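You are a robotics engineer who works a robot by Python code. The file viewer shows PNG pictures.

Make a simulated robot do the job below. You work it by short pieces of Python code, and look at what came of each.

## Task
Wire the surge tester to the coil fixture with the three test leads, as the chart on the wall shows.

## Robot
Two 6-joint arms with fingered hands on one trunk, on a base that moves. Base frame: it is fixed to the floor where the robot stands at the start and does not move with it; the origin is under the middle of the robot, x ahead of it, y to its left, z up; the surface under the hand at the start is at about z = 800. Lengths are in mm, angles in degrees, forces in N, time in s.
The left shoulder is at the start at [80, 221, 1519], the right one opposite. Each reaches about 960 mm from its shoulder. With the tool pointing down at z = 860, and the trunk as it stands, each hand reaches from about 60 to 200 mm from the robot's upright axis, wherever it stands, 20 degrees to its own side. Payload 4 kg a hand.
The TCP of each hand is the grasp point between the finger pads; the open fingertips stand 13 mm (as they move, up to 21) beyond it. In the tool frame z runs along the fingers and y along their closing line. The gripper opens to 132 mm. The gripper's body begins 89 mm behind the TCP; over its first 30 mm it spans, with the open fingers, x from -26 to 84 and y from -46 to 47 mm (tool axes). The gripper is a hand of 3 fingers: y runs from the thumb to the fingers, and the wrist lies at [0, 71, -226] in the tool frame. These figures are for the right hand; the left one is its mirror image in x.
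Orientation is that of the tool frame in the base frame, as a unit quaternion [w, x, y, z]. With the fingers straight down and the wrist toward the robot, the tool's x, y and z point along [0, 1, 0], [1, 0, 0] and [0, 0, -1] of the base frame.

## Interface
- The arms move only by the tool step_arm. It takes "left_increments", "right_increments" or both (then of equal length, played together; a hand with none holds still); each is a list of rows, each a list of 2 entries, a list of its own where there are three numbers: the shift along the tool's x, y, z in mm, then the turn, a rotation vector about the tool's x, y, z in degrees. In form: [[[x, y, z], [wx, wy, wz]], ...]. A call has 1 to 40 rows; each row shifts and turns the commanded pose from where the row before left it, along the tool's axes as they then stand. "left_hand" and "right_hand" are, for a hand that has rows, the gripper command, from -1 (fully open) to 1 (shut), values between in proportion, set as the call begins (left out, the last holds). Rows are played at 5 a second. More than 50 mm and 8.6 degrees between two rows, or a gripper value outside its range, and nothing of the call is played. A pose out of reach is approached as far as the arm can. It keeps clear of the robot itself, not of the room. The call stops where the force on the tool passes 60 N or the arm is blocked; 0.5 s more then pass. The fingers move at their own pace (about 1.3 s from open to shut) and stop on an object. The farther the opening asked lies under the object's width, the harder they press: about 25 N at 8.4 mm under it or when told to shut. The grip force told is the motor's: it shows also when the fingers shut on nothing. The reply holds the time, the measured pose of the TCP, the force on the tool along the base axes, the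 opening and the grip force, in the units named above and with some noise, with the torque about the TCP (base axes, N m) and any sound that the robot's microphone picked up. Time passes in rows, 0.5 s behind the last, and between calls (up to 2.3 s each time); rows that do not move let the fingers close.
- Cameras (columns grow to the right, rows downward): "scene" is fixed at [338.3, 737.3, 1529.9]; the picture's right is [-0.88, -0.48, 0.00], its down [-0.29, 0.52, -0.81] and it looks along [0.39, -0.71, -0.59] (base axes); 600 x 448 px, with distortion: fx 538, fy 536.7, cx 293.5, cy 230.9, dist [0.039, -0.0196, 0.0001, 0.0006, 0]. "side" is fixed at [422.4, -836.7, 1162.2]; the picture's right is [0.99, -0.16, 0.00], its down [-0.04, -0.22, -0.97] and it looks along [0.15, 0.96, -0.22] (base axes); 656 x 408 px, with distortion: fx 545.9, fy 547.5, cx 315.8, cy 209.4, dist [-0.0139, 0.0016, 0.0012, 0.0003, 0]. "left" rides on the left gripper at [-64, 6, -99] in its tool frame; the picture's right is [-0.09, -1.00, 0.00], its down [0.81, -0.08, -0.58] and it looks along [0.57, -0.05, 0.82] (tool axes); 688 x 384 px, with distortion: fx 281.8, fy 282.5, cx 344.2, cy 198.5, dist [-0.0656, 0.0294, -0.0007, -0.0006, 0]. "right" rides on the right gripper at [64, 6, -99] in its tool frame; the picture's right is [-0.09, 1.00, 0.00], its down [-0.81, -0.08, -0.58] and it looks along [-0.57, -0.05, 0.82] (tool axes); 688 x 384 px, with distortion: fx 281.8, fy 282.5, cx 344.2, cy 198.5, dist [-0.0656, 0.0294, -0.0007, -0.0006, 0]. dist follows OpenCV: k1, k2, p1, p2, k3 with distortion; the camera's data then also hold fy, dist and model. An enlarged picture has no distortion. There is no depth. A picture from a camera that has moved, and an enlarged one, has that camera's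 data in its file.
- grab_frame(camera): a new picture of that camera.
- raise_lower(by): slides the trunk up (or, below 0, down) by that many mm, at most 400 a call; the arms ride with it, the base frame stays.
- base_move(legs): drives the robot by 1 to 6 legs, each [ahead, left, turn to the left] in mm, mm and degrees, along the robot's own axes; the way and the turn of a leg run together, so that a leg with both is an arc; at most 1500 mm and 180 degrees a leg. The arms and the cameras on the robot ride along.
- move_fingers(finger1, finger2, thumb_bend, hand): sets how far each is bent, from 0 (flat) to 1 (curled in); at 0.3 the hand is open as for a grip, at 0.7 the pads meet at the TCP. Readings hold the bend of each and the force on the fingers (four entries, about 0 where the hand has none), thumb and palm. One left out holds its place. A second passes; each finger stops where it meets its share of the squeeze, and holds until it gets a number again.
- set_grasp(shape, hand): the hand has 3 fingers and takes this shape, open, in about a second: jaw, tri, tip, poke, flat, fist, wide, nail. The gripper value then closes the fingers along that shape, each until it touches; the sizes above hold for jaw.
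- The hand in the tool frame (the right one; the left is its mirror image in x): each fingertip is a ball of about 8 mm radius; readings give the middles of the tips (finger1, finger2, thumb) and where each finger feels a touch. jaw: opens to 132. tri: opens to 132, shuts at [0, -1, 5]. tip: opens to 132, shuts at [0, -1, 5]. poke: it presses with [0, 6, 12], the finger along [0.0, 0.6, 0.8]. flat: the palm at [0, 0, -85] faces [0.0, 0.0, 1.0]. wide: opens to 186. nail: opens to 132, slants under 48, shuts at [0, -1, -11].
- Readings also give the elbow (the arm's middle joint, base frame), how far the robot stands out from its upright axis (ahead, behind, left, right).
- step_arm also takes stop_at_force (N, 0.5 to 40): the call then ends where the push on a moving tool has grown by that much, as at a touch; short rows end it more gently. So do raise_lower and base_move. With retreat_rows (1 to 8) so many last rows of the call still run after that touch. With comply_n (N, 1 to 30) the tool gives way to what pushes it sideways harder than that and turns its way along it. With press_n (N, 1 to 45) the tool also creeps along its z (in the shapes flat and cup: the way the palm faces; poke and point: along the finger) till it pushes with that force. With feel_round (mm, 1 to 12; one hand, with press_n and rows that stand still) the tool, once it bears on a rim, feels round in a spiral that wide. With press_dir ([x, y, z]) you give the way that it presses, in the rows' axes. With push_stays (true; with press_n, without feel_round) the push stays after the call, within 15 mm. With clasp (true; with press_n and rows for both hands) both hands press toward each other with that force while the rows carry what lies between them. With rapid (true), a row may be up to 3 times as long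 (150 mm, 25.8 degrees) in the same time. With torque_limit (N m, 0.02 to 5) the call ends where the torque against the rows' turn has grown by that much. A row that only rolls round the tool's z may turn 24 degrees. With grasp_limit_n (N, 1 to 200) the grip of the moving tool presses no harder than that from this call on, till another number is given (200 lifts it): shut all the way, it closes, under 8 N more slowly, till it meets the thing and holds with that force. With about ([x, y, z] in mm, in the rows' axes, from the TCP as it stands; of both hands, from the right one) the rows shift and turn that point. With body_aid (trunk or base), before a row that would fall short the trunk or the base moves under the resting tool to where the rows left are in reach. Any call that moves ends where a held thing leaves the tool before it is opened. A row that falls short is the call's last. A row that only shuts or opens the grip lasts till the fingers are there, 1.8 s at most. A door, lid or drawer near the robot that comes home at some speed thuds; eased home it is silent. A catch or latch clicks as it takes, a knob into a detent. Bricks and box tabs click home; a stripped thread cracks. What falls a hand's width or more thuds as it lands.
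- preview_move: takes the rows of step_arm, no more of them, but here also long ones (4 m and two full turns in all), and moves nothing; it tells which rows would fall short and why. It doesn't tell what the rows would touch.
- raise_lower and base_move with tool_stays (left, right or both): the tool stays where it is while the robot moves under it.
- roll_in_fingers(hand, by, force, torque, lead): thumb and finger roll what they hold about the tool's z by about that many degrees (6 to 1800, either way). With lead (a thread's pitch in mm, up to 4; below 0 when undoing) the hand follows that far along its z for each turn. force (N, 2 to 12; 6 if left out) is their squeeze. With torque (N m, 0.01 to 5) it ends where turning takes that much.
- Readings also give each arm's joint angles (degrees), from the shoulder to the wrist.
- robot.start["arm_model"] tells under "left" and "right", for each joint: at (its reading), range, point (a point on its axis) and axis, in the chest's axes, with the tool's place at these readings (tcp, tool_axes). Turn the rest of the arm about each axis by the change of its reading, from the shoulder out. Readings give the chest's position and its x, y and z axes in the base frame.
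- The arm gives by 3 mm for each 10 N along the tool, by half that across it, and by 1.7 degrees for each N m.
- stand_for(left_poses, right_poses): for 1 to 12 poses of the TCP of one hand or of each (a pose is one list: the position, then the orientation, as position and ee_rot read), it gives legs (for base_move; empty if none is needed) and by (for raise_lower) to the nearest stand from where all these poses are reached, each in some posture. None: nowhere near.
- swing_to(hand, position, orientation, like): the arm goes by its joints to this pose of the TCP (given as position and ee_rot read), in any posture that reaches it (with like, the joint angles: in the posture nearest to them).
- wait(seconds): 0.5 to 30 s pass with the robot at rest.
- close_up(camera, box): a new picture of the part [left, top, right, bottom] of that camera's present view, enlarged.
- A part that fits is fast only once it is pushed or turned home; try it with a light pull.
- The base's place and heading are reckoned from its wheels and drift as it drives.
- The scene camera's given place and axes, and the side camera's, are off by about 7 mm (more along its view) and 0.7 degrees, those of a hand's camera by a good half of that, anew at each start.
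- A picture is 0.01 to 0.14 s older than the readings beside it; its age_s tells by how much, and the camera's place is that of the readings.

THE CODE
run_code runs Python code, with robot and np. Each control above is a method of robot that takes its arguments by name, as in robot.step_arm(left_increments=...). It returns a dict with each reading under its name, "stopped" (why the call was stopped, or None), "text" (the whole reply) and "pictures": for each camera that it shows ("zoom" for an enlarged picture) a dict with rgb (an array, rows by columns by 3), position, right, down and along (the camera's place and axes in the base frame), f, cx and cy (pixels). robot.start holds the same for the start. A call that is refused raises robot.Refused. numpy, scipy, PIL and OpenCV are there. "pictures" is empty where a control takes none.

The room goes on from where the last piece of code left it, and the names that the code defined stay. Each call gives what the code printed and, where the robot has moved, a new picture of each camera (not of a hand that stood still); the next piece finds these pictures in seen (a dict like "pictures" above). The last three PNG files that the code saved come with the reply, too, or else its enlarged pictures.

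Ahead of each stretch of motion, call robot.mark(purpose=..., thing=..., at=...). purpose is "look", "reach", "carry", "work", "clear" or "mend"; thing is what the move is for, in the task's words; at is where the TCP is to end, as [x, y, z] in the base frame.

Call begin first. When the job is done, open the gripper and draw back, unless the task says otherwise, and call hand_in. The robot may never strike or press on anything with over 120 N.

Request:
begin()

```text
The code runs in /workdir/runs/start0.
time: 0.0
left_position: [728.4, 220.9, 988.6]
left_ee_rot: [0.175, 0.686, 0.685, 0.175]
left_contact_force: [0.5, 0.1, -0.4]
left_wrist_torque: [-0.01, 0.0, -0.02]
left_finger_gap: 132.2
left_grip_force: 0.1
left_shape: jaw
left_bend: [0.3, 0.3, 0.3]
left_finger forces: [0.1, 0.0, 0.0, 0.0, 0.0, 0.0]
left_fingertips: [[-12.0, 73.6, 5.9], [12.4, 73.9, 4.5], [0.0, -75.3, 4.0]]
left_joint angles: [0.0, 36.7, 0.0, 56.7, 0.0, -104.5, 0.0]
left_elbow: [334.8, 219.4, 1237.2]
right_position: [661.3, -166.1, 984.4]
right_ee_rot: [0.0, 0.707, 0.707, 0.0]
right_contact_force: [-0.5, -0.1, -0.2]
right_wrist_torque: [0.04, 0.0, 0.0]
right_finger_gap: 131.9
right_grip_force: 0.1
right_shape: jaw
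right_bend: [0.3, 0.3, 0.3]
right_finger forces: [0.1, 0.0, 0.0, 0.0, 0.1, 0.0]
right_fingertips: [[12.7, 74.6, 4.7], [-12.0, 74.4, 4.6], [0.1, -75.3, 4.1]]
right_joint angles: [-4.8, 54.6, 0.0, 21.4, 3.4, -115.8, 5.2]
right_elbow: [405.6, -192.0, 1332.6]
trunk travel left (down, up): [-772.0, 68.0]
robot x, y, heading: [2.1, 2.8, -0.1]
stands out: [807.0, 290.0, 293.0, 298.0]
chest position: [6.2, 0.7, 1519.3]
chest axes: [[1.0, 0.0, -0.0039], [0.0, 1.0, -0.0002], [0.0039, 0.0002, 1.0]]
at 0 s; pictures: scene, right, left, side
```

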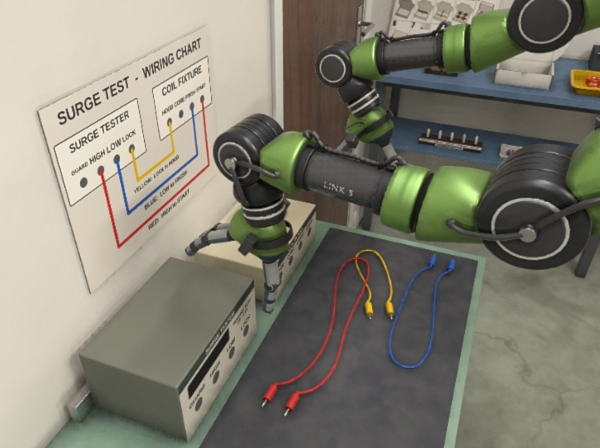

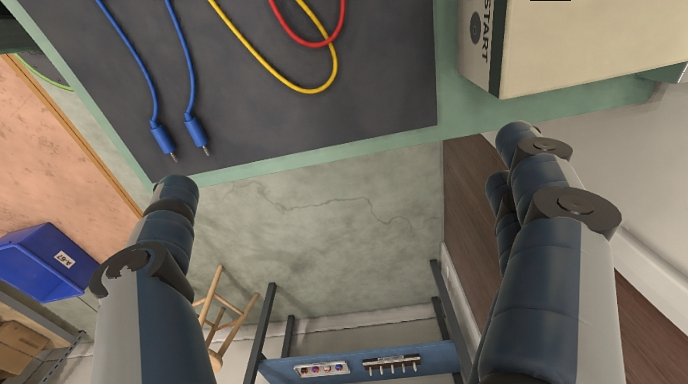

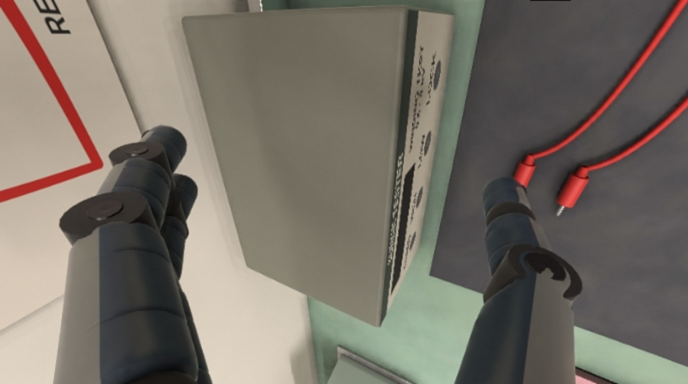

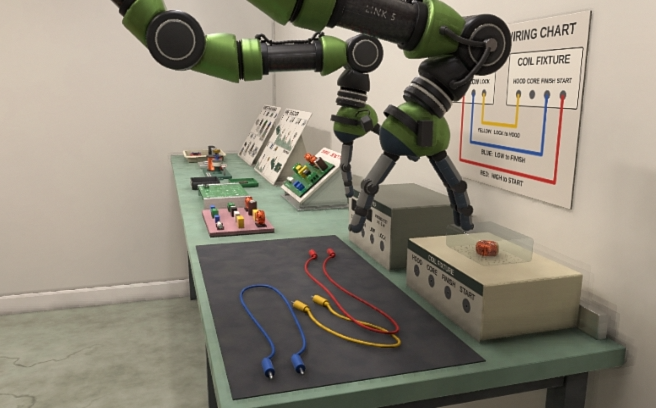

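```python
import numpy as np, cv2, json
from PIL import Image
print(robot.start.keys())
for k,v in robot.start['pictures'].items():
    print(k,{a:b for a,b in v.items() if a!='rgb'})
print(robot.start['arm_model'])
r=robot.close_up(camera='scene',box=[20,10,240,300]); Image.fromarray(r['pictures']['zoom']['rgb']).save('a.png'); print({a:b for a,b in r['pictures']['zoom'].items() if a!='rgb'}, r['pictures']['zoom']['rgb'].shape)
r=robot.close_up(camera='scene',box=[160,260,310,440]); Image.fromarray(r['pictures']['zoom']['rgb']).save('b.png')
r=robot.close_up(camera='side',box=[340,180,520,340]); Image.fromarray(r['pictures']['zoom']['rgb']).save('c.png')
```

```text
dict_keys(['stopped', 'text', 'time', 'left_position', 'left_ee_rot', 'left_contact_force', 'left_wrist_torque', 'left_finger_gap', 'left_grip_force', 'left_shape', 'left_bend', 'left_finger forces', 'left_fingertips', 'left_joint angles', 'left_elbow', 'right_position', 'right_ee_rot', 'right_contact_force', 'right_wrist_torque', 'right_finger_gap', 'right_grip_force', 'right_shape', 'right_bend', 'right_finger forces', 'right_fingertips', 'right_joint angles', 'right_elbow', 'trunk travel left (down, up)', 'robot x, y, heading', 'stands out', 'chest position', 'chest axes', 'pictures', 'arm_model'])
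scene {'position': array([ 338.3,  737.3, 1529.9]), 'right': array([-0.8758, -0.4827,  0.    ]), 'down': array([-0.2852,  0.5175, -0.8068]), 'along': array([ 0.3894, -0.7066, -0.5908]), 'f': 538.0, 'cx': 293.5, 'cy': 230.9, 'fy': 536.7, 'dist': array([ 0.039 , -0.0196,  0.0001,  0.0006,  0.    ]), 'model': 'radial', 'age_s': 0.089}
right {'position': array([ 668.1, -101.4, 1085.7]), 'right': array([ 0.9958, -0.0919, -0.003 ]), 'down': array([-0.0734, -0.8145,  0.5756]), 'along': array([-0.0554, -0.5729, -0.8177]), 'f': 281.8, 'cx': 344.2, 'cy': 198.5, 'fy': 282.5, 'dist': array([-0.0656,  0.0294, -0.0007, -0.0006,  0.    ]), 'model': 'radial', 'age_s': 0.033}
left {'position': array([ 685. ,  156.7, 1077.5]), 'right': array([-0.8749, -0.0939, -0.4753]), 'down': array([-0.3418,  0.8149,  0.4682]), 'along': array([ 0.3433,  0.572 , -0.745 ]), 'f': 281.8, 'cx': 344.2, 'cy': 198.5, 'fy': 282.5, 'dist': array([-0.0656,  0.0294, -0.0007, -0.0006,  0.    ]), 'model': 'radial', 'age_s': 0.036}
side {'position': array([ 422.4, -836.7, 1162.2]), 'right': array([ 0.9873, -0.159 ,  0.    ]), 'down': array([-0.0353, -0.2192, -0.975 ]), 'along': array([ 0.155 ,  0.9626, -0.2221]), 'f': 545.9, 'cx': 315.8, 'cy': 209.4, 'fy': 547.5, 'dist': array([-0.0139,  0.0016,  0.0012,  0.0003,  0.    ]), 'model': 'radial', 'age_s': 0.121}
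{'left': {'at': [0.0, 36.66, 0.0, 56.68, 0.0, -104.54, 0.0], 'range': [[-107.0, 107.0], [-66.0, 124.0], [0.0, 0.0], [2.0, 147.0], [-164.0, 164.0], [-115.0, 115.0], [-172.0, 172.0]], 'point': [[73.7, 220.6, 104.1], [74.1, 220.6, 0.5], [141.6, 220.6, -89.5], [329.5, 220.6, -276.7], [441.1, 220.6, -307.8], [673.2, 220.6, -293.3], [659.9, 220.7, -362.0]], 'axis': [[-0.0039, -0.0002, 1.0], [0.0, -1.0, -0.0002], [0.0, 0.0, 0.0], [0.0, -1.0, -0.0002], [-0.9981, 0.0, -0.0622], [0.0, -1.0, -0.0002], [0.1904, -0.0002, 0.9817]], 'slides': [False, False, False, False, False, False, False], 'tcp': [720.9, 220.7, -524.9], 'tool_axes': [[-0.0001, 1.0, 0.0002], [0.8744, 0.0, 0.4852], [0.4852, 0.0002, -0.8744]]}, 'right': {'at': [-4.83, 54.64, 0.0, 21.42, 3.43, -115.79, 5.2], 'range': [[-107.0, 107.0], [-66.0, 124.0], [0.0, 0.0], [2.0, 147.0], [-164.0, 164.0], [-115.0, 115.0], [-172.0, 172.0]], 'point': [[73.7, -221.1, 104.0], [74.1, -221.1, 0.4], [165.8, -213.3, -64.4], [401.4, -193.5, -184.4], [498.4, -185.3, -247.2], [723.5, -166.3, -302.4], [678.8, -166.3, -356.3]], 'axis': [[0.0039, 0.0002, -1.0], [0.0842, -0.9965, 0.0002], [0.0, 0.0, 0.0], [0.0842, -0.9965, 0.0002], [0.968, 0.0817, -0.2372], [0.0699, -0.9959, -0.0579], [-0.6382, 0.0, -0.7699]], 'slides': [False, False, False, False, False, False, False], 'tcp': [654.2, -166.3, -528.4], 'tool_axes': [[-0.0001, 1.0, 0.0001], [1.0, 0.0001, 0.006], [0.006, 0.0001, -1.0]]}}
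{'position': array([ 338.3,  737.3, 1529.9]), 'right': array([-0.8758, -0.4827,  0.    ]), 'down': array([-0.2852,  0.5175, -0.8068]), 'along': array([ 0.3894, -0.7066, -0.5908]), 'f': 831.1, 'cx': 478.1, 'cy': 339.9, 'age_s': 0.089} (447, 600, 3)
at 0 s; pictures: a.png, b.png, c.png
```

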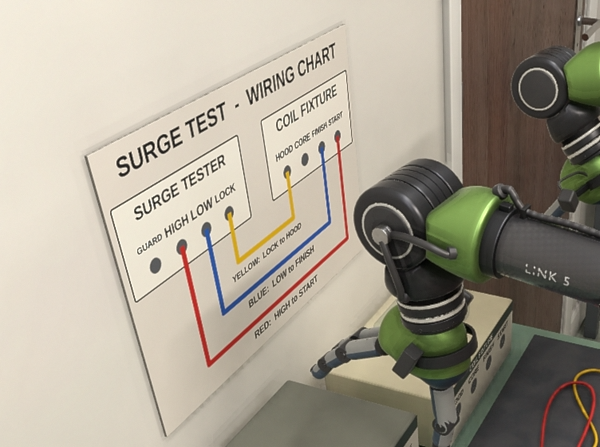

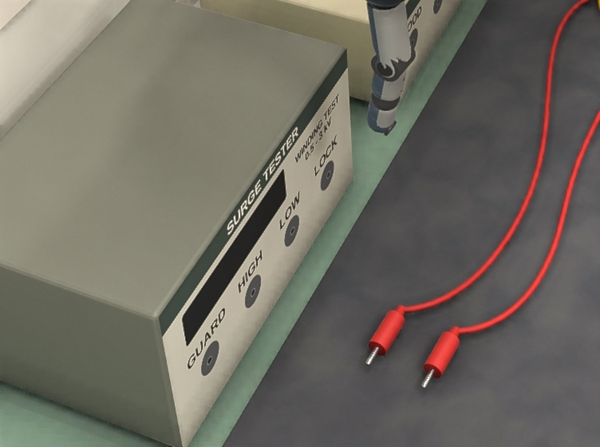

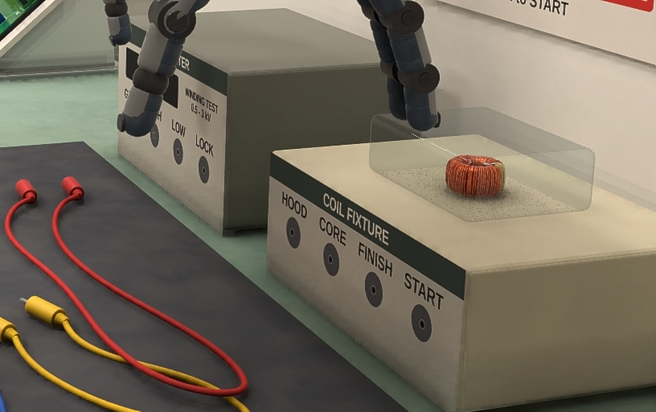

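```python
Z={}
def zoom(name,cam,box,show=True):
    r=robot.close_up(camera=cam,box=box); p=r['pictures']['zoom']; Z[name]=p
    if show: Image.fromarray(p['rgb']).save(name+'.png')
    print(name,p['rgb'].shape,p['f'],p['cx'],p['cy'])
    return p
zoom('chart','scene',[60,110,220,260])
zoom('sc_pl','scene',[335,235,475,340])
zoom('sd_pl','side',[230,270,380,390])
```

```text
chart (447, 600, 3) 1602.4 754.8 359.9
sc_pl (447, 600, 3) 2288.0 -172.3 -17.6
sd_pl (412, 656, 3) 1876.4 365.1 -207.8
at 0 s; pictures: chart.png, sc_pl.png, sd_pl.png
```

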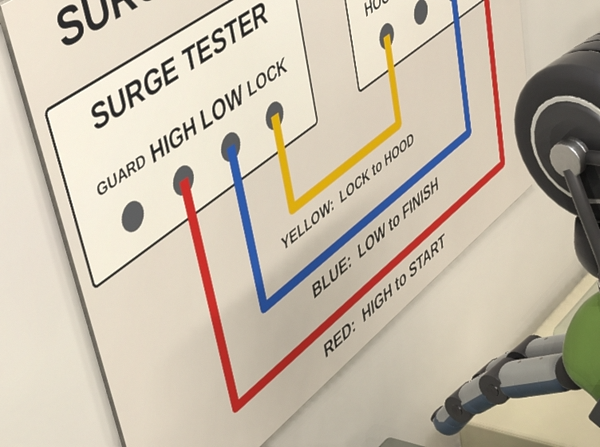

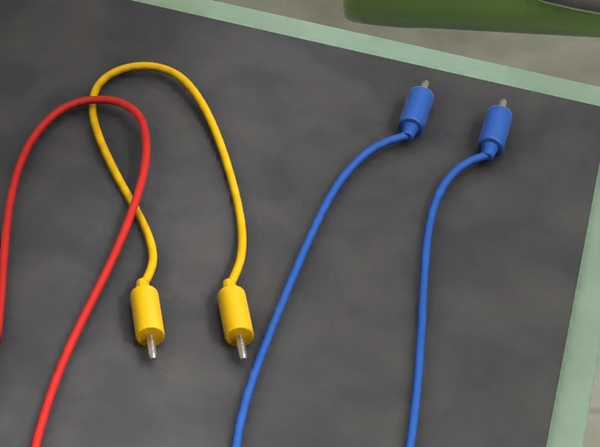

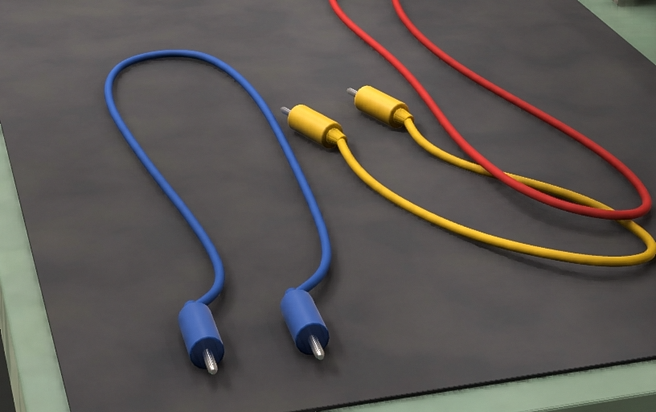

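```python
zoom('sc_t','scene',[175,300,275,430])
zoom('sd_f','side',[400,250,490,325])
zoom('sd_t','side',[335,195,425,275])
```

```text
sc_t (447, 600, 3) 1856.0 535.7 -238.4
sd_f (412, 656, 3) 3000.2 -382.8 -222.4
sd_t (412, 656, 3) 2815.6 -3.4 74.1
at 0 s; pictures: sc_t.png, sd_f.png, sd_t.png
```

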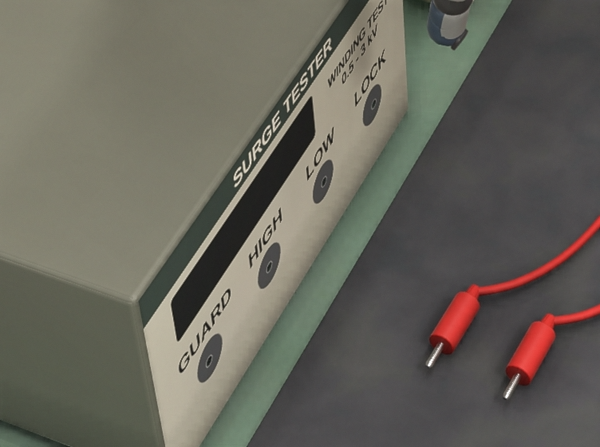

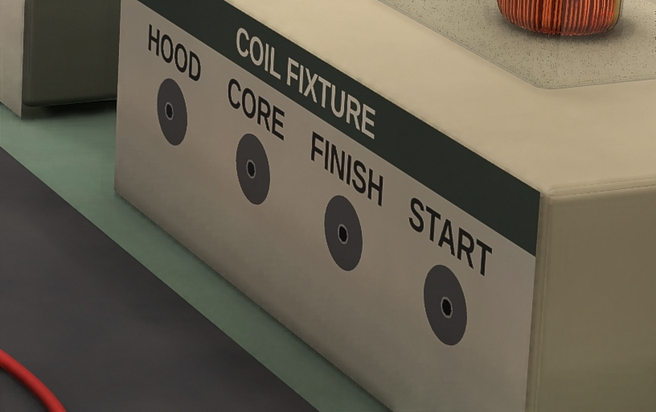

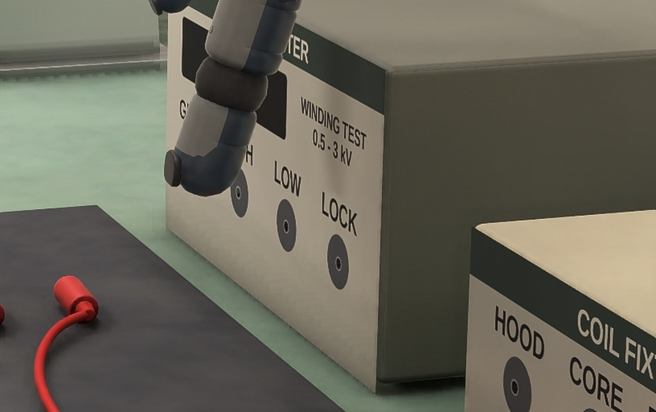

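```python
zoom('l_t','left',[370,30,500,290])
zoom('l_p','left',[480,130,620,230])
zoom('r_p','right',[130,100,230,180])
```

```text
l_t (382, 688, 3) 403.4 210.2 248.1
l_p (382, 688, 3) 1039.4 -439.5 261.0
r_p (382, 688, 3) 1304.1 1122.0 468.4
at 0 s; pictures: l_t.png, l_p.png, r_p.png
```

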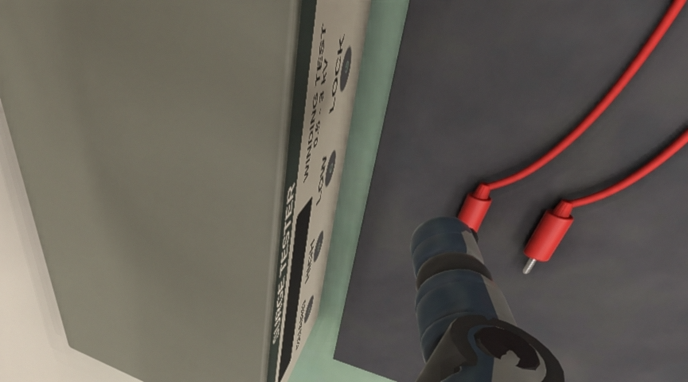

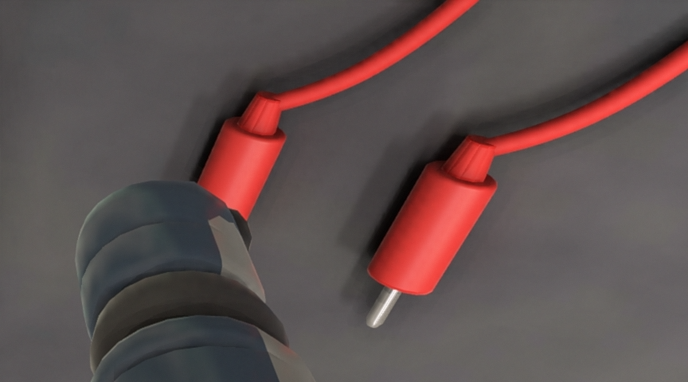

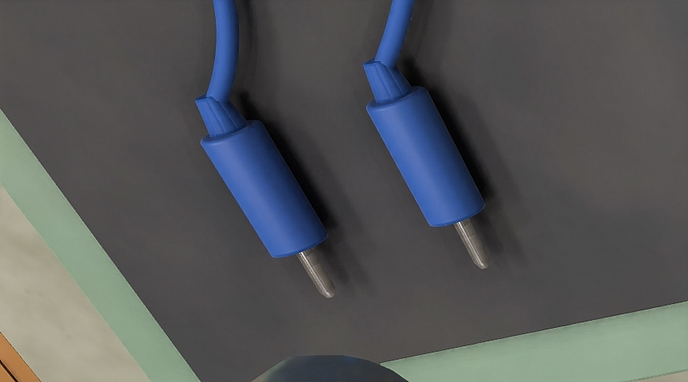

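```python
zoom('sc_f','scene',[245,195,345,310])
zoom('sc_r','scene',[240,360,330,430])
zoom('sd_r','side',[280,235,370,320])
```

```text
sc_f (447, 600, 3) 2086.8 294.2 139.4
sc_r (447, 600, 3) 3459.1 354.4 -830.2
sd_r (412, 656, 3) 2652.5 283.3 -124.3
at 0 s; pictures: sc_f.png, sc_r.png, sd_r.png
```

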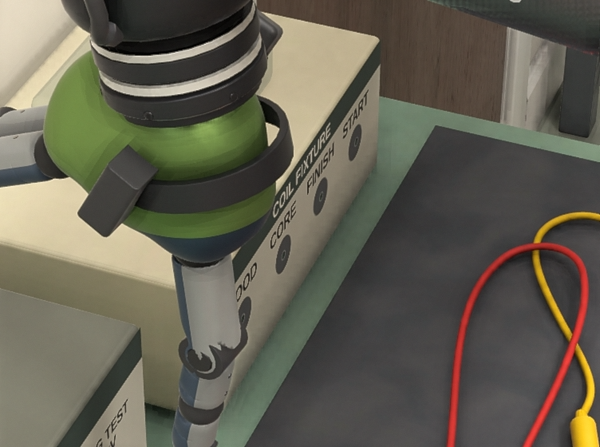

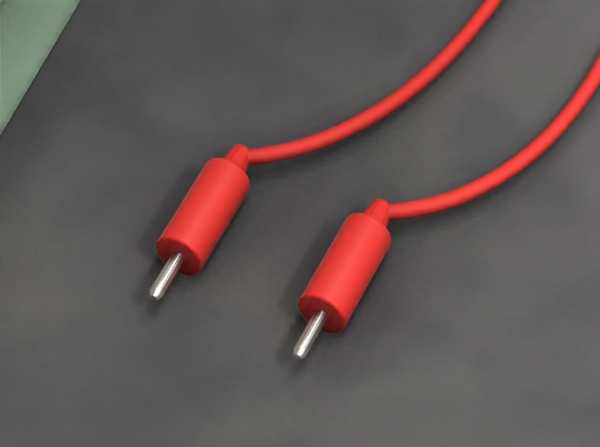

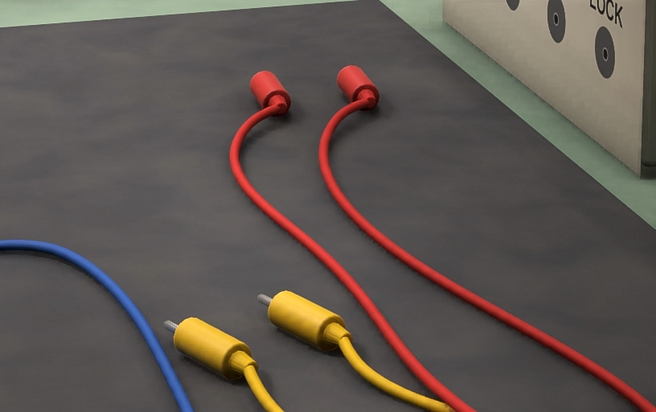

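```python
from scipy.spatial.transform import Rotation as Rot
from scipy.optimize import least_squares
np.set_printoptions(precision=1,suppress=True,linewidth=150)
for k,v in robot.start['pictures'].items(): Z[k+'0']=v
def camR(p): return np.array([p['right'],p['down'],p['along']]).T
def norm_xy(p,uv):
    if 'dist' in p and p.get('dist') is not None:
        K=np.array([[p['f'],0,p['cx']],[0,p.get('fy',p['f']),p['cy']],[0,0,1]])
        return cv2.undistortPoints(np.array([[uv]],float),K,np.array(p['dist'],float))[0,0]
    return np.array([(uv[0]-p['cx'])/p['f'],(uv[1]-p['cy'])/p.get('fy',p['f'])])
def ray(p,uv):
    n=norm_xy(p,uv); d=camR(p)@np.array([n[0],n[1],1]); return np.array(p['position'],float),d/np.linalg.norm(d)
def tri(obs):
    A=np.zeros((3,3));b=np.zeros(3)
    rs=[ray(Z[n],uv) for n,uv in obs]
    for o,d in rs:
        M=np.eye(3)-np.outer(d,d);A+=M;b+=M@o
    X=np.linalg.solve(A,b)
    return X,[np.linalg.norm(np.cross(X-o,d)) for o,d in rs]
def onz(p,uv,z):
    o,d=ray(p,uv); return o+d*(z-o[2])/d[2]
OBS={
'GUARD':[('sc_t',(209,360)),('l_t',(309,309))],
'HIGH':[('sc_t',(269.5,267)),('sd_t',(239,194)),('l_t',(319,245))],
'LOW':[('sc_t',(323.5,182)),('sd_t',(286,226)),('l_t',(331,168))],
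'LOCK':[('sc_t',(373,106)),('sd_t',(338.5,262.5)),('l_t',(346,69))],
'CORE':[('sd_f',(251,169)),('sc_f',(283.5,255))],
'FINISH':[('sd_f',(343,233.5)),('sc_f',(320.5,196))],
'START':[('sd_f',(446.5,306)),('sc_f',(356,142)),('right0',(475,28))],
'Tcorner':[('sd_t',(386,68)),('sc_f',(140,327)),('left0',(415,7))],
'Fcorner':[('sd_f',(543,193)),('sc_f',(379,38)),('right0',(500,99))],
'matF':[('sc_f',(436,126)),('right0',(437,124)),('side0',(486,361))],
'matT':[('sd_t',(97,205)),('l_t',(333,357))],
'B1tip':[('sc_pl',(426,81)),('sd_pl',(320,357)),('r_p',(484,267))],
'B2tip':[('sc_pl',(504,100)),('sd_pl',(213,372)),('r_p',(331,296))],
'B1back':[('sc_pl',(409,134)),('r_p',(374,64))],
'B2back':[('sc_pl',(488,153)),('r_p',(205,100))],
'Y1tip':[('sc_pl',(152.5,357)),('sd_pl',(348,90)),],
'Y2tip':[('sc_pl',(243,357)),('sd_pl',(281,109)),],
'Y1back':[('sc_pl',(143,281)),('sd_pl',(408,118)),],
'Y2back':[('sc_pl',(229,282)),('sd_pl',(341,138)),],
'R1tip':[('sc_r',(154,297))],
'R2tip':[('sc_r',(298,357)),('l_p',(372,325))],
'R1back':[('sc_r',(241,149)),('l_p',(268,96)),('sd_r',(368,99))],
'R2back':[('sc_r',(381,203)),('l_p',(480,141)),('sd_r',(279,105))],
}
for k,o in OBS.items():
    if len(o)>1:
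        X,e=tri(o);print(k,X,np.array(e))
```

```text
GUARD [708.7 364.7 832.6] [0.3 0.3]
HIGH [714.1 309.5 836.7] [2.9 3.8 4. ]
LOW [720.6 254.8 837.4] [3.6 3.8 4.3]
LOCK [727.3 200.  837.4] [4.7 3.9 4.8]
CORE [753.5  -1.2 836.8] [2.4 2.4]
FINISH [760.9 -55.7 836.2] [2.5 2.5]
START [ 767.4 -118.6  835.3] [5.1 6.7 6.4]
Tcorner [731.1 159.6 925. ] [4.2 6.  5.5]
Fcorner [ 773.2 -158.7  882.7] [5.  8.6 7.8]
matF [ 757.3 -208.7  794.5] [8.4 8.  4.3]
matT [677.4 432.6 802.9] [2.2 2.2]
B1tip [ 507.6 -217.1  804.4] [9.7 3.3 8.8]
B2tip [ 468.3 -221.3  804.4] [9.8 3.5 8.7]
B1back [ 502.  -172.9  799.9] [7.8 7.8]
B2back [ 463.4 -176.1  802. ] [8.2 8.2]
Y1tip [556.4  45.1 804.9] [0.8 0.8]
Y2tip [520.9  26.1 804.9] [1.6 1.6]
Y1back [579.    3.  805.4] [0.3 0.3]
Y2back [543.9 -15.2 805.3] [0.8 0.8]
R2tip [594.2 297.8 799.7] [1.7 1.7]
R1back [636.8 251.8 805.7] [3.6 4.8 4. ]
R2back [596.9 249.4 806. ] [3.6 4.6 3.8]
at 0 s; pictures: none, as the robot has not moved
```

```python
CAMOF={'sc':'scene','sd':'side','l_':'left','r_':'right','sce':'scene'}
def camof(n):
    if n.startswith('sc'): return 'scene'
    if n.startswith('sd') or n.startswith('side'): return 'side'
    if n.startswith('l'): return 'left'
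    return 'right'
CAMS=['scene','side','left','right']
def corrected(p,c):
    R=camR(p); return np.array(p['position'])+R@c[:3], R@Rot.from_rotvec(np.radians(c[3:])).as_matrix()
def BA(OBS,extra=None,verbose=True):
    names=[k for k,o in OBS.items() if len(o)>1]
    X0=np.array([tri(OBS[k])[0] for k in names])
    data=[(i,camof(n),Z[n],norm_xy(Z[n],uv)) for i,k in enumerate(names) for n,uv in OBS[k]]
    def res(x):
        C=x[:24].reshape(4,6);X=x[24:].reshape(-1,3);r=[]
        for i,c,p,n in data:
            o,R=corrected(p,C[CAMS.index(c)]);q=R.T@(X[i]-o)
            sig=max(1.5/p['f'],0.0006)
            r+=list((q[:2]/q[2]-n)/sig)
        for j,c in enumerate(CAMS):
            s=1 if j<2 else 0.55
            r+=list(C[j,:3]/(np.array([4,4,7])*s))+list(C[j,3:]/(0.45*s))
        if extra: r+=extra(dict(zip(names,X)))
        return np.array(r)
    s=least_squares(res,np.r_[np.zeros(24),X0.ravel()],loss='soft_l1',f_scale=2)
    C=dict(zip(CAMS,s.x[:24].reshape(4,6)));P=dict(zip(names,s.x[24:].reshape(-1,3)))
    if verbose:
        for c in C: print(c,np.round(C[c],2).tolist())
        r=res(s.x);j=0
        for k in names:
            n=len(OBS[k]);print(k,P[k],r[j:j+2*n]);j+=2*n
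    return C,P
def extra(P):
    r=[]
    zs=[P[k][2] for k in ['GUARD','HIGH','LOW','LOCK']];r+=list((np.array(zs)-np.mean(zs))/0.3)
    zs=[P[k][2] for k in ['CORE','FINISH','START']];r+=list((np.array(zs)-np.mean(zs))/0.3)
    zs=[P[k][2] for k in P if k.endswith('tip') or k.endswith('back')];r+=list((np.array(zs)-np.mean(zs))/1.0)
    r+=[(P['matF'][2]-P['matT'][2])/0.5]
    return r
C,P=BA(OBS,extra)
```

```text
scene [1.65, -2.6, -5.32, 0.57, 0.32, 0.13]
side [0.54, 2.88, 3.91, 0.0, 0.07, -0.17]
left [-0.63, 0.07, -2.69, 0.04, 0.29, -0.01]
right [-0.07, -0.97, 1.59, 0.04, -0.03, 0.11]
GUARD [706.6 356.8 841.2] [-0.   0.1  0.1 -0.2]
HIGH [713.1 301.5 841. ] [-0.1 -0.3 -0.2 -0.8  0.2 -0.1]
LOW [719.6 247.2 841.2] [-0.3  0.3  0.   0.   0.3 -0.4]
LOCK [726.2 192.9 841.2] [-0.8 -0.1 -0.2  0.3  0.5 -0.2]
CORE [751.  -15.9 842. ] [ 0.  -0.1  0.  -0.1]
FINISH [757.8 -70.6 842. ] [ 0.1 -0.   0.1  0.2]
START [ 764.4 -125.   842. ] [-0.3  0.1 -0.5  0.1  0.2  0.6]
Tcorner [730.1 152.7 928.2] [-0.4  0.4  1.  -0.1 -1.6  0.2]
Fcorner [ 769.7 -164.1  888.6] [ 0.3 -0.1  0.5  0.  -0.1 -0.5]
matF [ 754.2 -214.2  801.2] [-0.1  0.1  0.1  0.2 -0.2  0.1]
matT [677.4 432.5 801.2] [-0.1 -0.1 -0.  -0.1]
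B1tip [ 506.7 -223.1  808.8] [ 0.2 -0.5  0.1  0.  -0.  -0.2]
B2tip [ 467.7 -227.2  808.6] [-0.2 -0.7 -0.   0.1 -0.2 -0.1]
B1back [ 501.6 -174.9  809.4] [-0.3  0.5 -0.1  0.2]
B2back [ 462.5 -178.8  809.9] [ 0.3  0.5  0.2 -0. ]
Y1tip [555.6  29.8 808.6] [ 0.1 -0.1  0.1 -0.3]
Y2tip [520.1  10.6 808.7] [ 0.4  0.   0.4 -0.4]
Y1back [577.7 -12.8 809.5] [-0.2 -0.  -0.2  0.3]
Y2back [542.8 -31.2 809.5] [-0.2 -0.  -0.2  0.2]
R2tip [593.3 291.3 808.9] [-0.1 -0.1  0.1  0.1]
R1back [636.4 244.3 809.3] [ 0.1 -0.   0.2  0.3  0.8  0.3]
R2back [596.6 242.  809.4] [ 0.1  0.2 -0.  -0.1  0.1 -0. ]
at 0 s; pictures: none, as the robot has not moved
```

```python
zoom('sd_h','side',[335,80,490,245])
zoom('r_b','right',[175,105,230,165])
zoom('r_f','right',[460,110,640,260])
```

```text
sd_h (412, 656, 3) 1362.3 86.1 323.0
r_b (382, 688, 3) 1742.4 1236.3 590.4
r_f (382, 688, 3) 692.9 -178.3 224.6
at 0 s; pictures: sd_h.png, r_b.png, r_f.png
```

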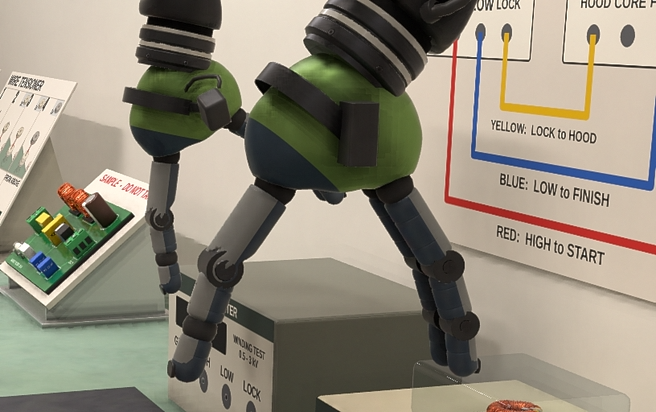

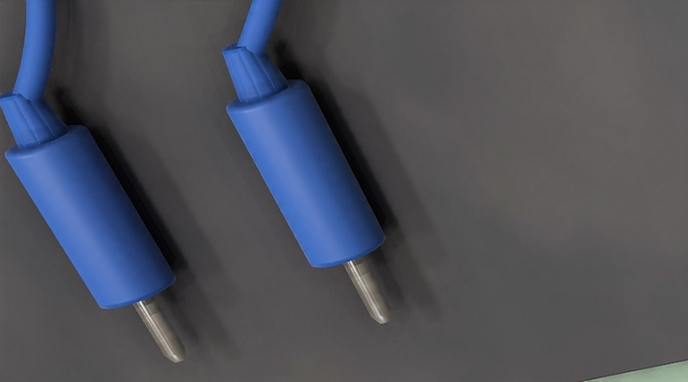

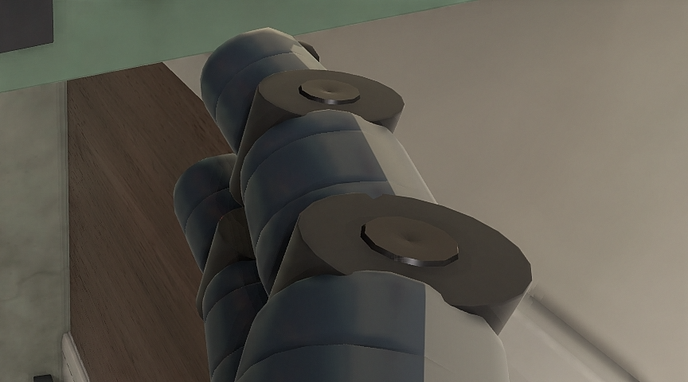

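```python
def cpose(p,cam): return corrected(p,C[cam])
def proj(p,cam,X):
    o,R=cpose(p,cam);q=(np.atleast_2d(X)-o)@R
    n=q[:,:2]/q[:,2:]
    if p.get('dist') is not None:
        k1,k2,p1,p2,k3=p['dist'];r2=(n**2).sum(1,keepdims=True);x,y=n[:,:1],n[:,1:]
        n=n*(1+k1*r2+k2*r2**2+k3*r2**3)+np.c_[2*p1*x*y+p2*(r2+2*x*x),p1*(r2+2*y*y)+2*p2*x*y]
    return n*np.array([p['f'],p.get('fy',p['f'])])+np.array([p['cx'],p['cy']])
def cray(p,cam,uv):
    o,R=cpose(p,cam);n=norm_xy(p,uv);d=R@np.array([n[0],n[1],1]);return o,d/np.linalg.norm(d)
def conz(p,cam,uv,z):
    o,d=cray(p,cam,uv);return o+d*(z-o[2])/d[2]
def frame_of(a):
    a=a/np.linalg.norm(a);u=np.cross([0,0,1],a);u/=np.linalg.norm(u);return a,u,np.cross(a,u)
def circ(c,a,r,n=40):
    a,u,v=frame_of(a);t=np.linspace(0,2*np.pi,n);return c+r*(np.outer(np.cos(t),u)+np.outer(np.sin(t),v))
def bodymask(p,col):
    im=p['rgb'].astype(float);R,G,B=im[...,0],im[...,1],im[...,2]
    if col=='B': return (B-R>25)&(B>1.35*R)
    if col=='R': return (R-G>45)&(R>1.7*G)
    if col=='Y': return (R-B>55)&(G-B>35)&(R>1.8*B)
DIM=dict(r=7.5,L=28,Lp=13,Lt=8)
def drawplug(p,cam,face,a,img=None,s=2,col=(0,255,0)):
    if img is None: img=cv2.resize(p['rgb'],None,fx=s,fy=s,interpolation=cv2.INTER_CUBIC)
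    a=a/np.linalg.norm(a)
    for c,r in [(face,DIM['r']),(face-a*DIM['L'],DIM['r']),(face,2),(face+a*DIM['Lp'],1),(face-a*(DIM['L']+DIM['Lt']),2.7)]:
        uv=(proj(p,cam,circ(c,a,r))+0.5)*s-0.5
        cv2.polylines(img,[np.round(uv*16).astype(np.int32)],True,col,1,cv2.LINE_AA,4)
    return img
a=P['B1tip']-P['B1back'];a[2]=0;a/=np.linalg.norm(a)
face=P['B1tip']-a*13; face[2]=809
Image.fromarray(drawplug(Z['r_b'],'right',face,a)).save('a.png')
Image.fromarray(drawplug(Z['sd_pl'],'side',face,a)).save('b.png')
a=P['Y2tip']-P['Y2back'];a[2]=0;a/=np.linalg.norm(a)
face=P['Y2tip']-a*13; face[2]=809
Image.fromarray(drawplug(Z['sd_r'],'side',face,a)).save('c.png')
```

```text
at 0 s; pictures: a.png, b.png, c.png
```

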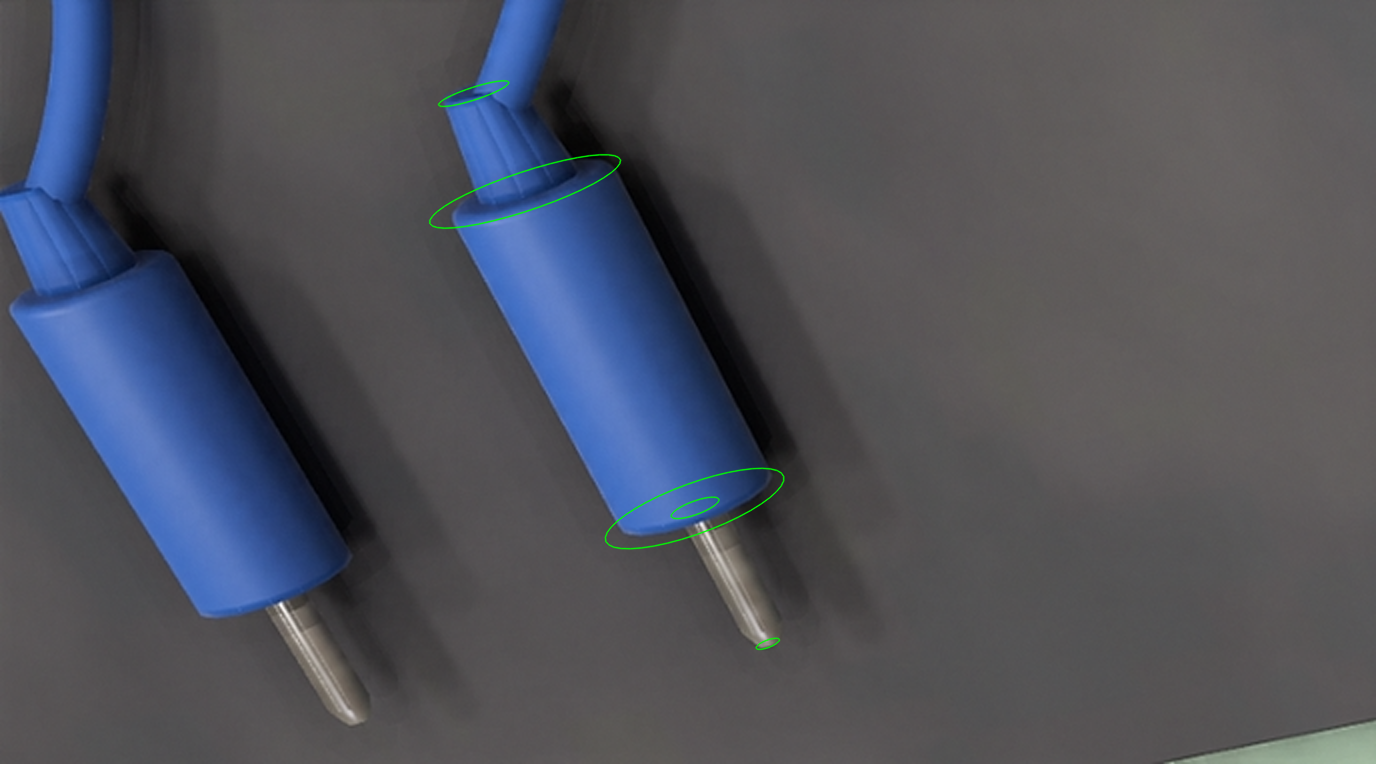

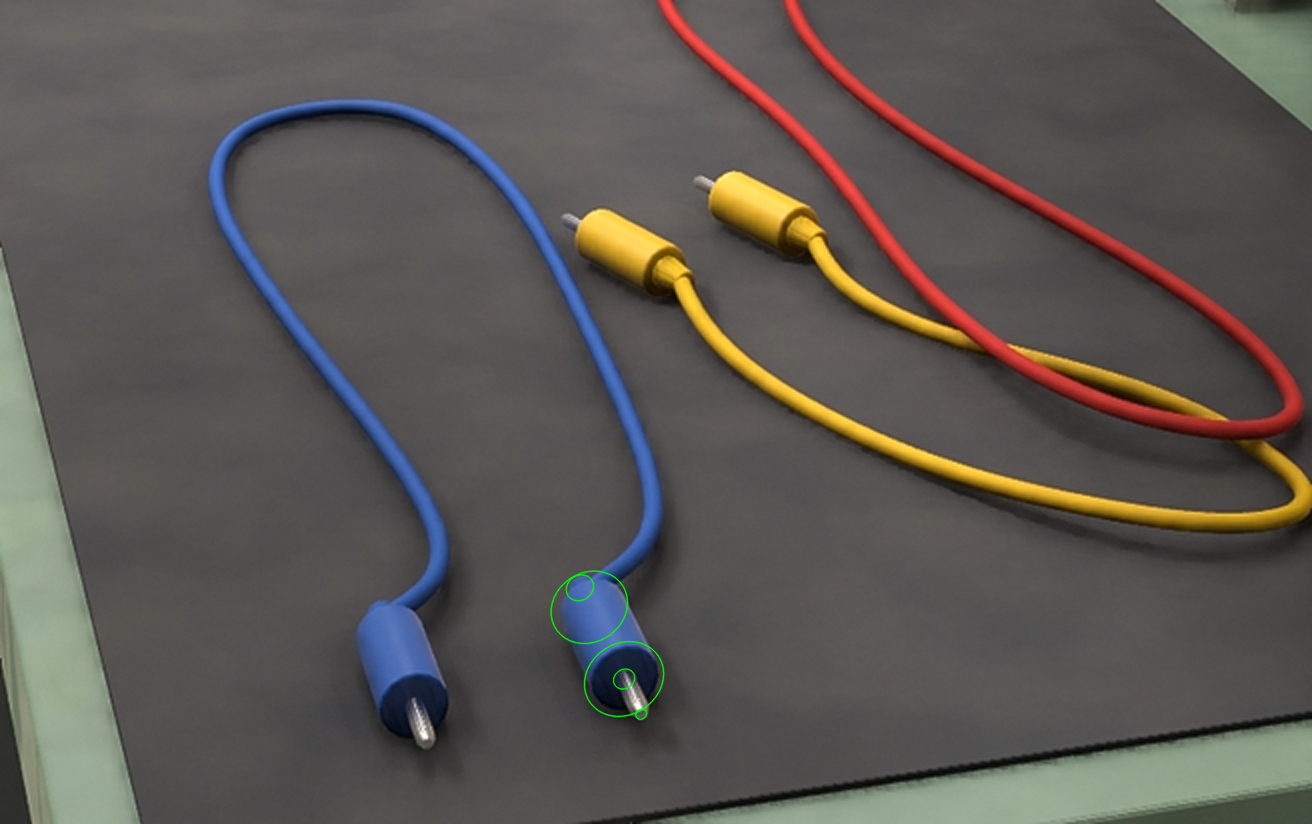

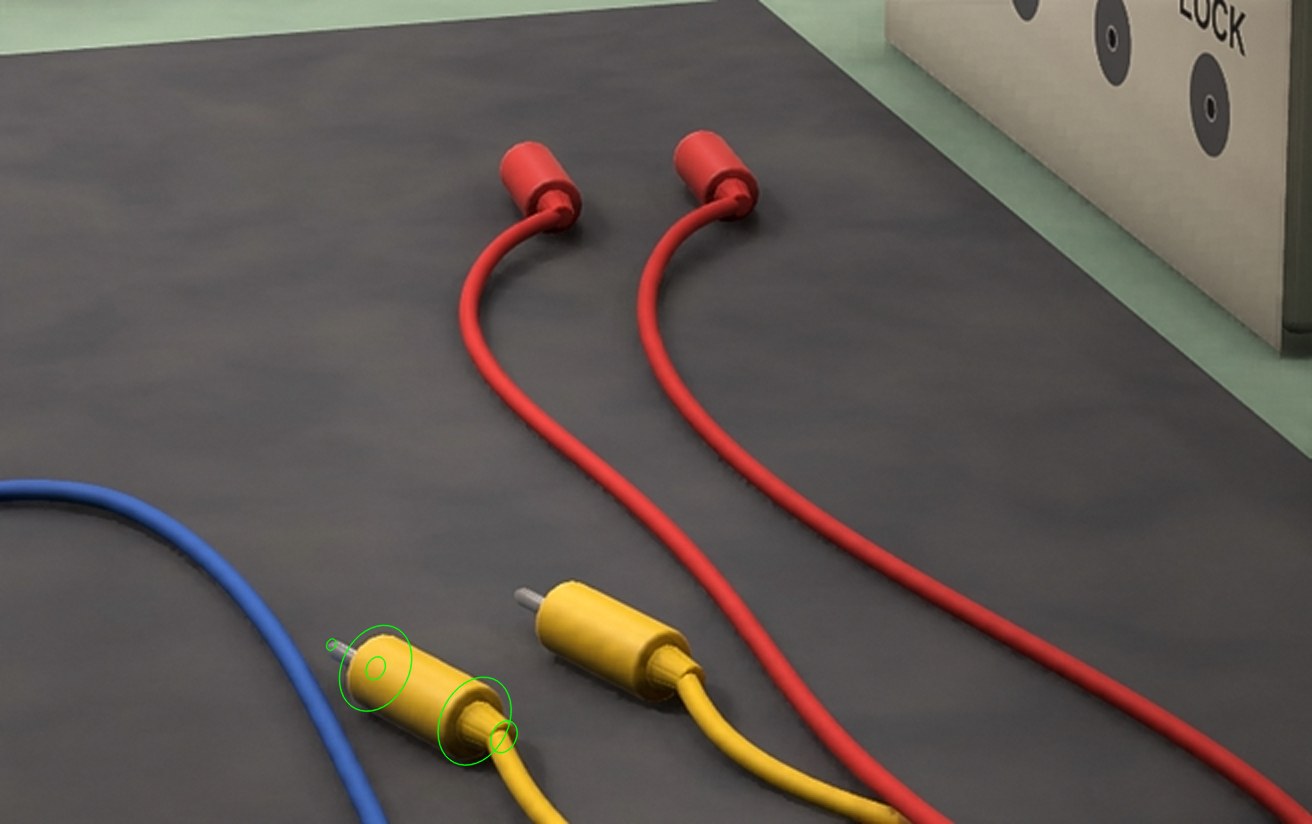

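```python
DIM.update(r=6.5,L=28,Lp=13.5,Lt=8)
P['R1tip']=conz(Z['sc_r'],'scene',(154,297),808.8)
P['HOOD']=P['CORE']+(P['CORE']-P['START'])/2
print('HOOD',P['HOOD'],proj(Z['sd_f'],'side',P['HOOD']))
for k in ['R1','R2','Y1','Y2','B1','B2']:
    d=P[k+'tip']-P[k+'back'];print(k,P[k+'tip'],np.degrees(np.arctan2(d[1],d[0])).round(1),np.linalg.norm(d).round(1))
for a,b in [('GUARD','LOCK'),('CORE','START')]:
    d=P[a]-P[b];print(np.degrees(np.arctan2(d[1],d[0]))-90)
def q2R(q): return Rot.from_quat([q[1],q[2],q[3],q[0]]).as_matrix()
def R2q(R):
    q=Rot.from_matrix(R).as_quat();return [float(q[3]),float(q[0]),float(q[1]),float(q[2])]
def hv(h): return np.array([np.cos(np.radians(h)),np.sin(np.radians(h)),0])
UP=np.array([0,0,1.])
def gripR(hand,h,tilt=5):
    t=np.radians(tilt);a=hv(h)
    z=-UP*np.cos(t)+a*np.sin(t);f=a*np.cos(t)+UP*np.sin(t)
    x=f if hand=='left' else -f
    return np.array([x,np.cross(z,x),z]).T
AM=robot.start['arm_model']
def fk(hand,q,chest):
    m=AM[hand];R=np.eye(3);t=np.zeros(3);pts=[]
    for i in range(7):
        ax=np.array(m['axis'][i]);pt=np.array(m['point'][i]);pts.append(R@pt+t+chest)
        if np.linalg.norm(ax)<.5: continue
        Ri=Rot.from_rotvec(ax/np.linalg.norm(ax)*np.radians(q[i]-m['at'][i])).as_matrix()
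        t=t+R@(pt-Ri@pt);R=R@Ri
    return R@np.array(m['tcp'])+t+chest,R@np.array(m['tool_axes']).T,pts
def ik(hand,p,R,chest,q0=None):
    m=AM[hand];idx=[0,1,3,4,5,6];q0=np.array(m['at'] if q0 is None else q0,float)
    def f(x):
        q=np.zeros(7);q[idx]=x;pp,RR,_=fk(hand,q,chest)
        return np.r_[pp-p,Rot.from_matrix(RR@R.T).as_rotvec()*300]
    s=least_squares(f,q0[idx]);q=np.zeros(7);q[idx]=s.x
    rg=np.array(m['range']);mar=np.min(np.r_[(q-rg[:,0])[idx],(rg[:,1]-q)[idx]])
    return q,np.linalg.norm(s.fun),mar
def head(k):
    d=P[k+'tip']-P[k+'back'];return np.degrees(np.arctan2(d[1],d[0]))
for dz in [-100,-200,-300]:
    ch=np.array([6.2,0.7,1519.3+dz]);print('dz',dz)
    for hand,ks in [('left',['R1','R2','Y1','Y2','B1','B2','HIGH','LOW','LOCK','HOOD','FINISH','START']),('right',['B1','B2','LOW','FINISH'])]:
        for k in ks:
            if len(k)==2: h=head(k);p=P[k+'tip']-hv(h)*35+UP*10
            else: h=7;p=P[k]-hv(h)*22+UP*10
            q,e,m=ik(hand,p,gripR(hand,h),ch);print(' ',hand,k,q,round(e,1),round(m))
```

```text
HOOD [744.3  38.6 842. ] [[169.2 111.1]]
R1 [633.  293.3 808.8] 94.0 49.1
R2 [593.3 291.3 808.9] 93.8 49.4
Y1 [555.6  29.8 808.6] 117.5 48.0
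Y2 [520.1  10.6 808.7] 118.4 47.5
B1 [ 506.7 -223.1  808.8] -83.9 48.5
B2 [ 467.7 -227.2  808.6] -84.0 48.7
6.833256903899979
6.992490966465127
dz -100
  left R1 [   2.    53.     0.    12.1   -2.7 -104.5    4. ] 8.3 10
  left R2 [   2.    37.4    0.    41.4   -3.  -119.2    3.2] 0.0 -4
  left Y1 [ -20.3   41.7    0.    33.6   26.7 -106.    49.9] 0.0 9
  left Y2 [ -23.2   33.8    0.    47.8   29.5 -109.8   56.5] 0.0 5
  left B1 [ -48.7   24.3    0.    63.5  -32.9  -63.1 -114.6] 0.0 52
  left B2 [ -52.4   20.3    0.    69.6  -33.7  -66.8 -112.6] 0.0 48
  left HIGH [  0.5  38.5   0.   44.9 -40.4 -85.6 -77.7] 0.0 29
  left LOW [ -4.7  41.    0.   40.6 -40.  -87.4 -72.6] 0.0 28
  left LOCK [ -9.6  45.8   0.   31.6 -39.4 -87.3 -66.2] 0.0 28
  left HOOD [-22.1  56.9   0.   12.1 -36.3 -84.4 -50.4] 34.3 10
  left FINISH [-29.4  58.3   0.   12.1 -33.6 -85.  -44.4] 77.9 10
  left START [-32.6  59.1   0.   12.1 -32.2 -84.6 -41.7] 102.7 10
  right B1 [  -6.9   17.7    0.    73.2   -4.4 -131.2    0.9] 0.0 -16
  right B2 [  -7.    11.2    0.    82.2   -4.5 -133.7    0.8] 0.0 -19
  right LOW [-41.7  59.3   0.   12.1 -34.2 -81.  -45.1] 117.2 10
  right FINISH [-18.8  56.3   0.   12.1 -41.2 -75.4 -63. ] 21.1 10
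dz -200
  left R1 [   2.    43.     0.    48.3   -3.4 -131.6    2.4] 0.0 -17
  left R2 [   2.    34.3    0.    63.8   -3.9 -138.4    1.7] 0.0 -23
  left Y1 [ -20.3   36.8    0.    59.4   31.5 -124.3   61.1] 0.0 -9
  left Y2 [ -23.1   31.7    0.    68.    34.6 -125.2   67.4] 0.0 -10
  left B1 [ -48.7   24.3    0.    80.2  -29.8  -77.4 -123.9] 0.0 38
  left B2 [ -52.3   20.8    0.    85.5  -31.1  -80.7 -121.8] 0.0 34
  left HIGH [  0.5  37.1   0.   64.2 -40.9 -99.2 -89.3] 0.0 16
  left LOW [  -4.7   38.7    0.    61.4  -41.  -101.5  -84.6] 0.0 13
  left LOCK [  -9.6   41.5    0.    56.4  -40.6 -103.1  -79.4] 0.0 12
  left HOOD [-22.2  64.4   0.   12.1 -36.4 -93.9 -55.8] 2.3 10
  left FINISH [-29.6  65.5   0.   12.1 -33.8 -94.  -49.1] 47.4 10
  left START [-32.8  66.1   0.   12.1 -32.5 -93.4 -46. ] 73.1 10
  right B1 [  -6.9   18.6    0.    88.7   -6.2 -147.5   -1.4] 0.0 -32
  right B2 [  -7.    12.7    0.    97.    -6.4 -149.9   -1.7] 0.0 -35
  right LOW [-41.9  66.2   0.   12.1 -34.2 -89.4 -49.5] 87.6 10
  right FINISH [-18.9  74.9   0.  -11.  -41.8 -74.2 -60.7] 0.0 -13
dz -300
  left R1 [   2.    44.2    0.    62.8   -4.8 -147.3    0.7] 0.0 -32
  left R2 [   2.    37.2    0.    75.6   -5.8 -153.1   -0.5] 0.0 -38
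  left Y1 [ -20.2   39.3    0.    71.8   38.9 -136.5   72.4] 0.0 -22
  left Y2 [ -23.1   35.     0.    79.4   42.6 -136.8   79.4] 0.0 -22
  left B1 [ -48.7   28.5    0.    90.7  -29.   -90.2 -131.2] 0.0 25
  left B2 [ -52.3   25.5    0.    95.7  -30.7  -93.5 -129.5] 0.0 22
  left HIGH [   0.5   40.9    0.    74.4  -43.3 -109.6  -99. ] 0.0 5
  left LOW [  -4.7   42.3    0.    71.9  -43.9 -112.   -94.6] 0.0 3
  left LOCK [  -9.6   44.6    0.    67.6  -43.9 -113.7  -89.5] 0.0 1
  left HOOD [ -22.2   58.     0.    41.9  -39.9 -112.7  -70.7] 0.0 2
  left FINISH [ -29.6   73.     0.    12.1  -34.7 -102.4  -54. ] 27.2 10
  left START [ -32.9   73.4    0.    12.1  -33.4 -101.6  -50.5] 53.4 10
  right B1 [  -6.9   23.5    0.    98.8  -11.  -162.4   -6.7] 0.0 -47
  right B2 [  -7.    18.2    0.   107.   -12.8 -165.2   -8.5] 0.0 -50
  right LOW [-42.   73.5   0.   12.1 -34.9 -97.4 -54.1] 68.0 10
  right FINISH [ -18.9   53.     0.    51.7  -41.7 -105.1  -87.5] 0.0 10
at 0 s; pictures: none, as the robot has not moved
```

```python
def ikbest(hand,p,R,ch):
    best=None
    sg=1
    az=np.degrees(np.arctan2(p[1]-ch[1]-(221 if hand=='left' else -221),p[0]-ch[0]-74))*(1 if hand=='left' else -1)
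    for q0 in [[az,35,0,55,0,-100,0],[az,35,0,55,-35,-80,-90],[az,35,0,55,35,-80,90],[az,35,0,55,-20,-50,-150],[az,35,0,55,20,-50,150]]:
        q,e,m=ik(hand,p,R,ch,q0)
        sc=m if e<0.5 else -100-e
        if best is None or sc>best[0]: best=(sc,q)
    return best
def target(k):
    if len(k)==2: h=head(k);p=P[k+'tip']-hv(h)*35+UP*10
    else: h=7;p=P[k]-hv(h)*22+UP*10
    return p,h
for bx in [0,80]:
  for hand,ks in [('left',['R1','R2','Y1','Y2','B1','B2','HIGH','LOW','LOCK','HOOD','FINISH']),('right',['R1','R2','Y1','Y2','B1','B2','LOCK','HOOD','FINISH','START'])]:
    for k in ks:
        p,h=target(k);out=[]
        for dz in [0,-50,-100,-150,-200,-250]:
            sc,q=ikbest(hand,p,gripR(hand,h),np.array([6.2+bx,0.7,1519.3+dz]));out.append(int(sc))
        print(bx,hand,k,out)
```

```text
0 left R1 [-153, -129, -108, -5, -16, -25]
0 left R2 [-128, -103, -4, -14, -23, -31]
0 left Y1 [-136, -112, 9, -1, -9, -15]
0 left Y2 [-120, 17, 5, -3, -10, -16]
0 left B1 [27, 48, 51, 44, 37, 31]
0 left B2 [40, 54, 48, 41, 34, 27]
0 left HIGH [-121, 20, 29, 22, 15, 10]
0 left LOW [-127, -103, 27, 19, 13, 7]
0 left LOCK [-136, -112, 27, 18, 11, 6]
0 left HOOD [-176, -154, -134, -117, -102, 8]
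0 left FINISH [-218, -196, -177, -161, -147, -136]
0 right R1 [-188, -162, -138, -117, 15, 36]
0 right R2 [-166, -139, -115, 25, 42, 38]
0 right Y1 [5, 1, 0, -2, -3, -4]
0 right Y2 [6, 3, 1, 0, -2, -3]
0 right B1 [3, -7, -16, -24, -32, -40]
0 right B2 [0, -9, -18, -26, -34, -42]
0 right LOCK [-235, -213, -194, -178, -164, -153]
0 right HOOD [-186, -163, -143, -126, -111, 13]
0 right FINISH [-164, -141, -121, -103, 22, 15]
0 right START [-158, -135, -114, 22, 23, 16]
80 left R1 [-103, 0, -10, -19, -28, -35]
80 left R2 [5, -5, -15, -23, -31, -39]
80 left Y1 [19, 7, 0, -8, -14, -20]
80 left Y2 [17, 7, 0, -7, -13, -19]
80 left B1 [50, 51, 44, 37, 30, 24]
80 left B2 [46, 46, 41, 34, 27, 21]
80 left HIGH [35, 28, 21, 15, 9, 3]
80 left LOW [33, 24, 17, 11, 6, 0]
80 left LOCK [31, 22, 15, 9, 3, -1]
80 left HOOD [-126, -102, 14, 6, 0, -5]
80 left FINISH [-170, -147, -128, -110, 9, 0]
80 right R1 [-147, -120, 23, 43, 43, 39]
80 right R2 [-128, 10, 42, 48, 44, 39]
80 right Y1 [-3, -4, -6, -7, -7, -7]
80 right Y2 [-1, -2, -4, -5, -6, -7]
80 right B1 [-2, -11, -20, -28, -36, -44]
80 right B2 [-4, -12, -21, -29, -37, -46]
80 right LOCK [-191, -169, -150, -133, -118, -106]
80 right HOOD [-137, -114, 23, 14, 7, 1]
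80 right FINISH [-112, 31, 22, 15, 9, 3]
80 right START [-105, 32, 24, 17, 11, 6]
at 0 s; pictures: none, as the robot has not moved
```

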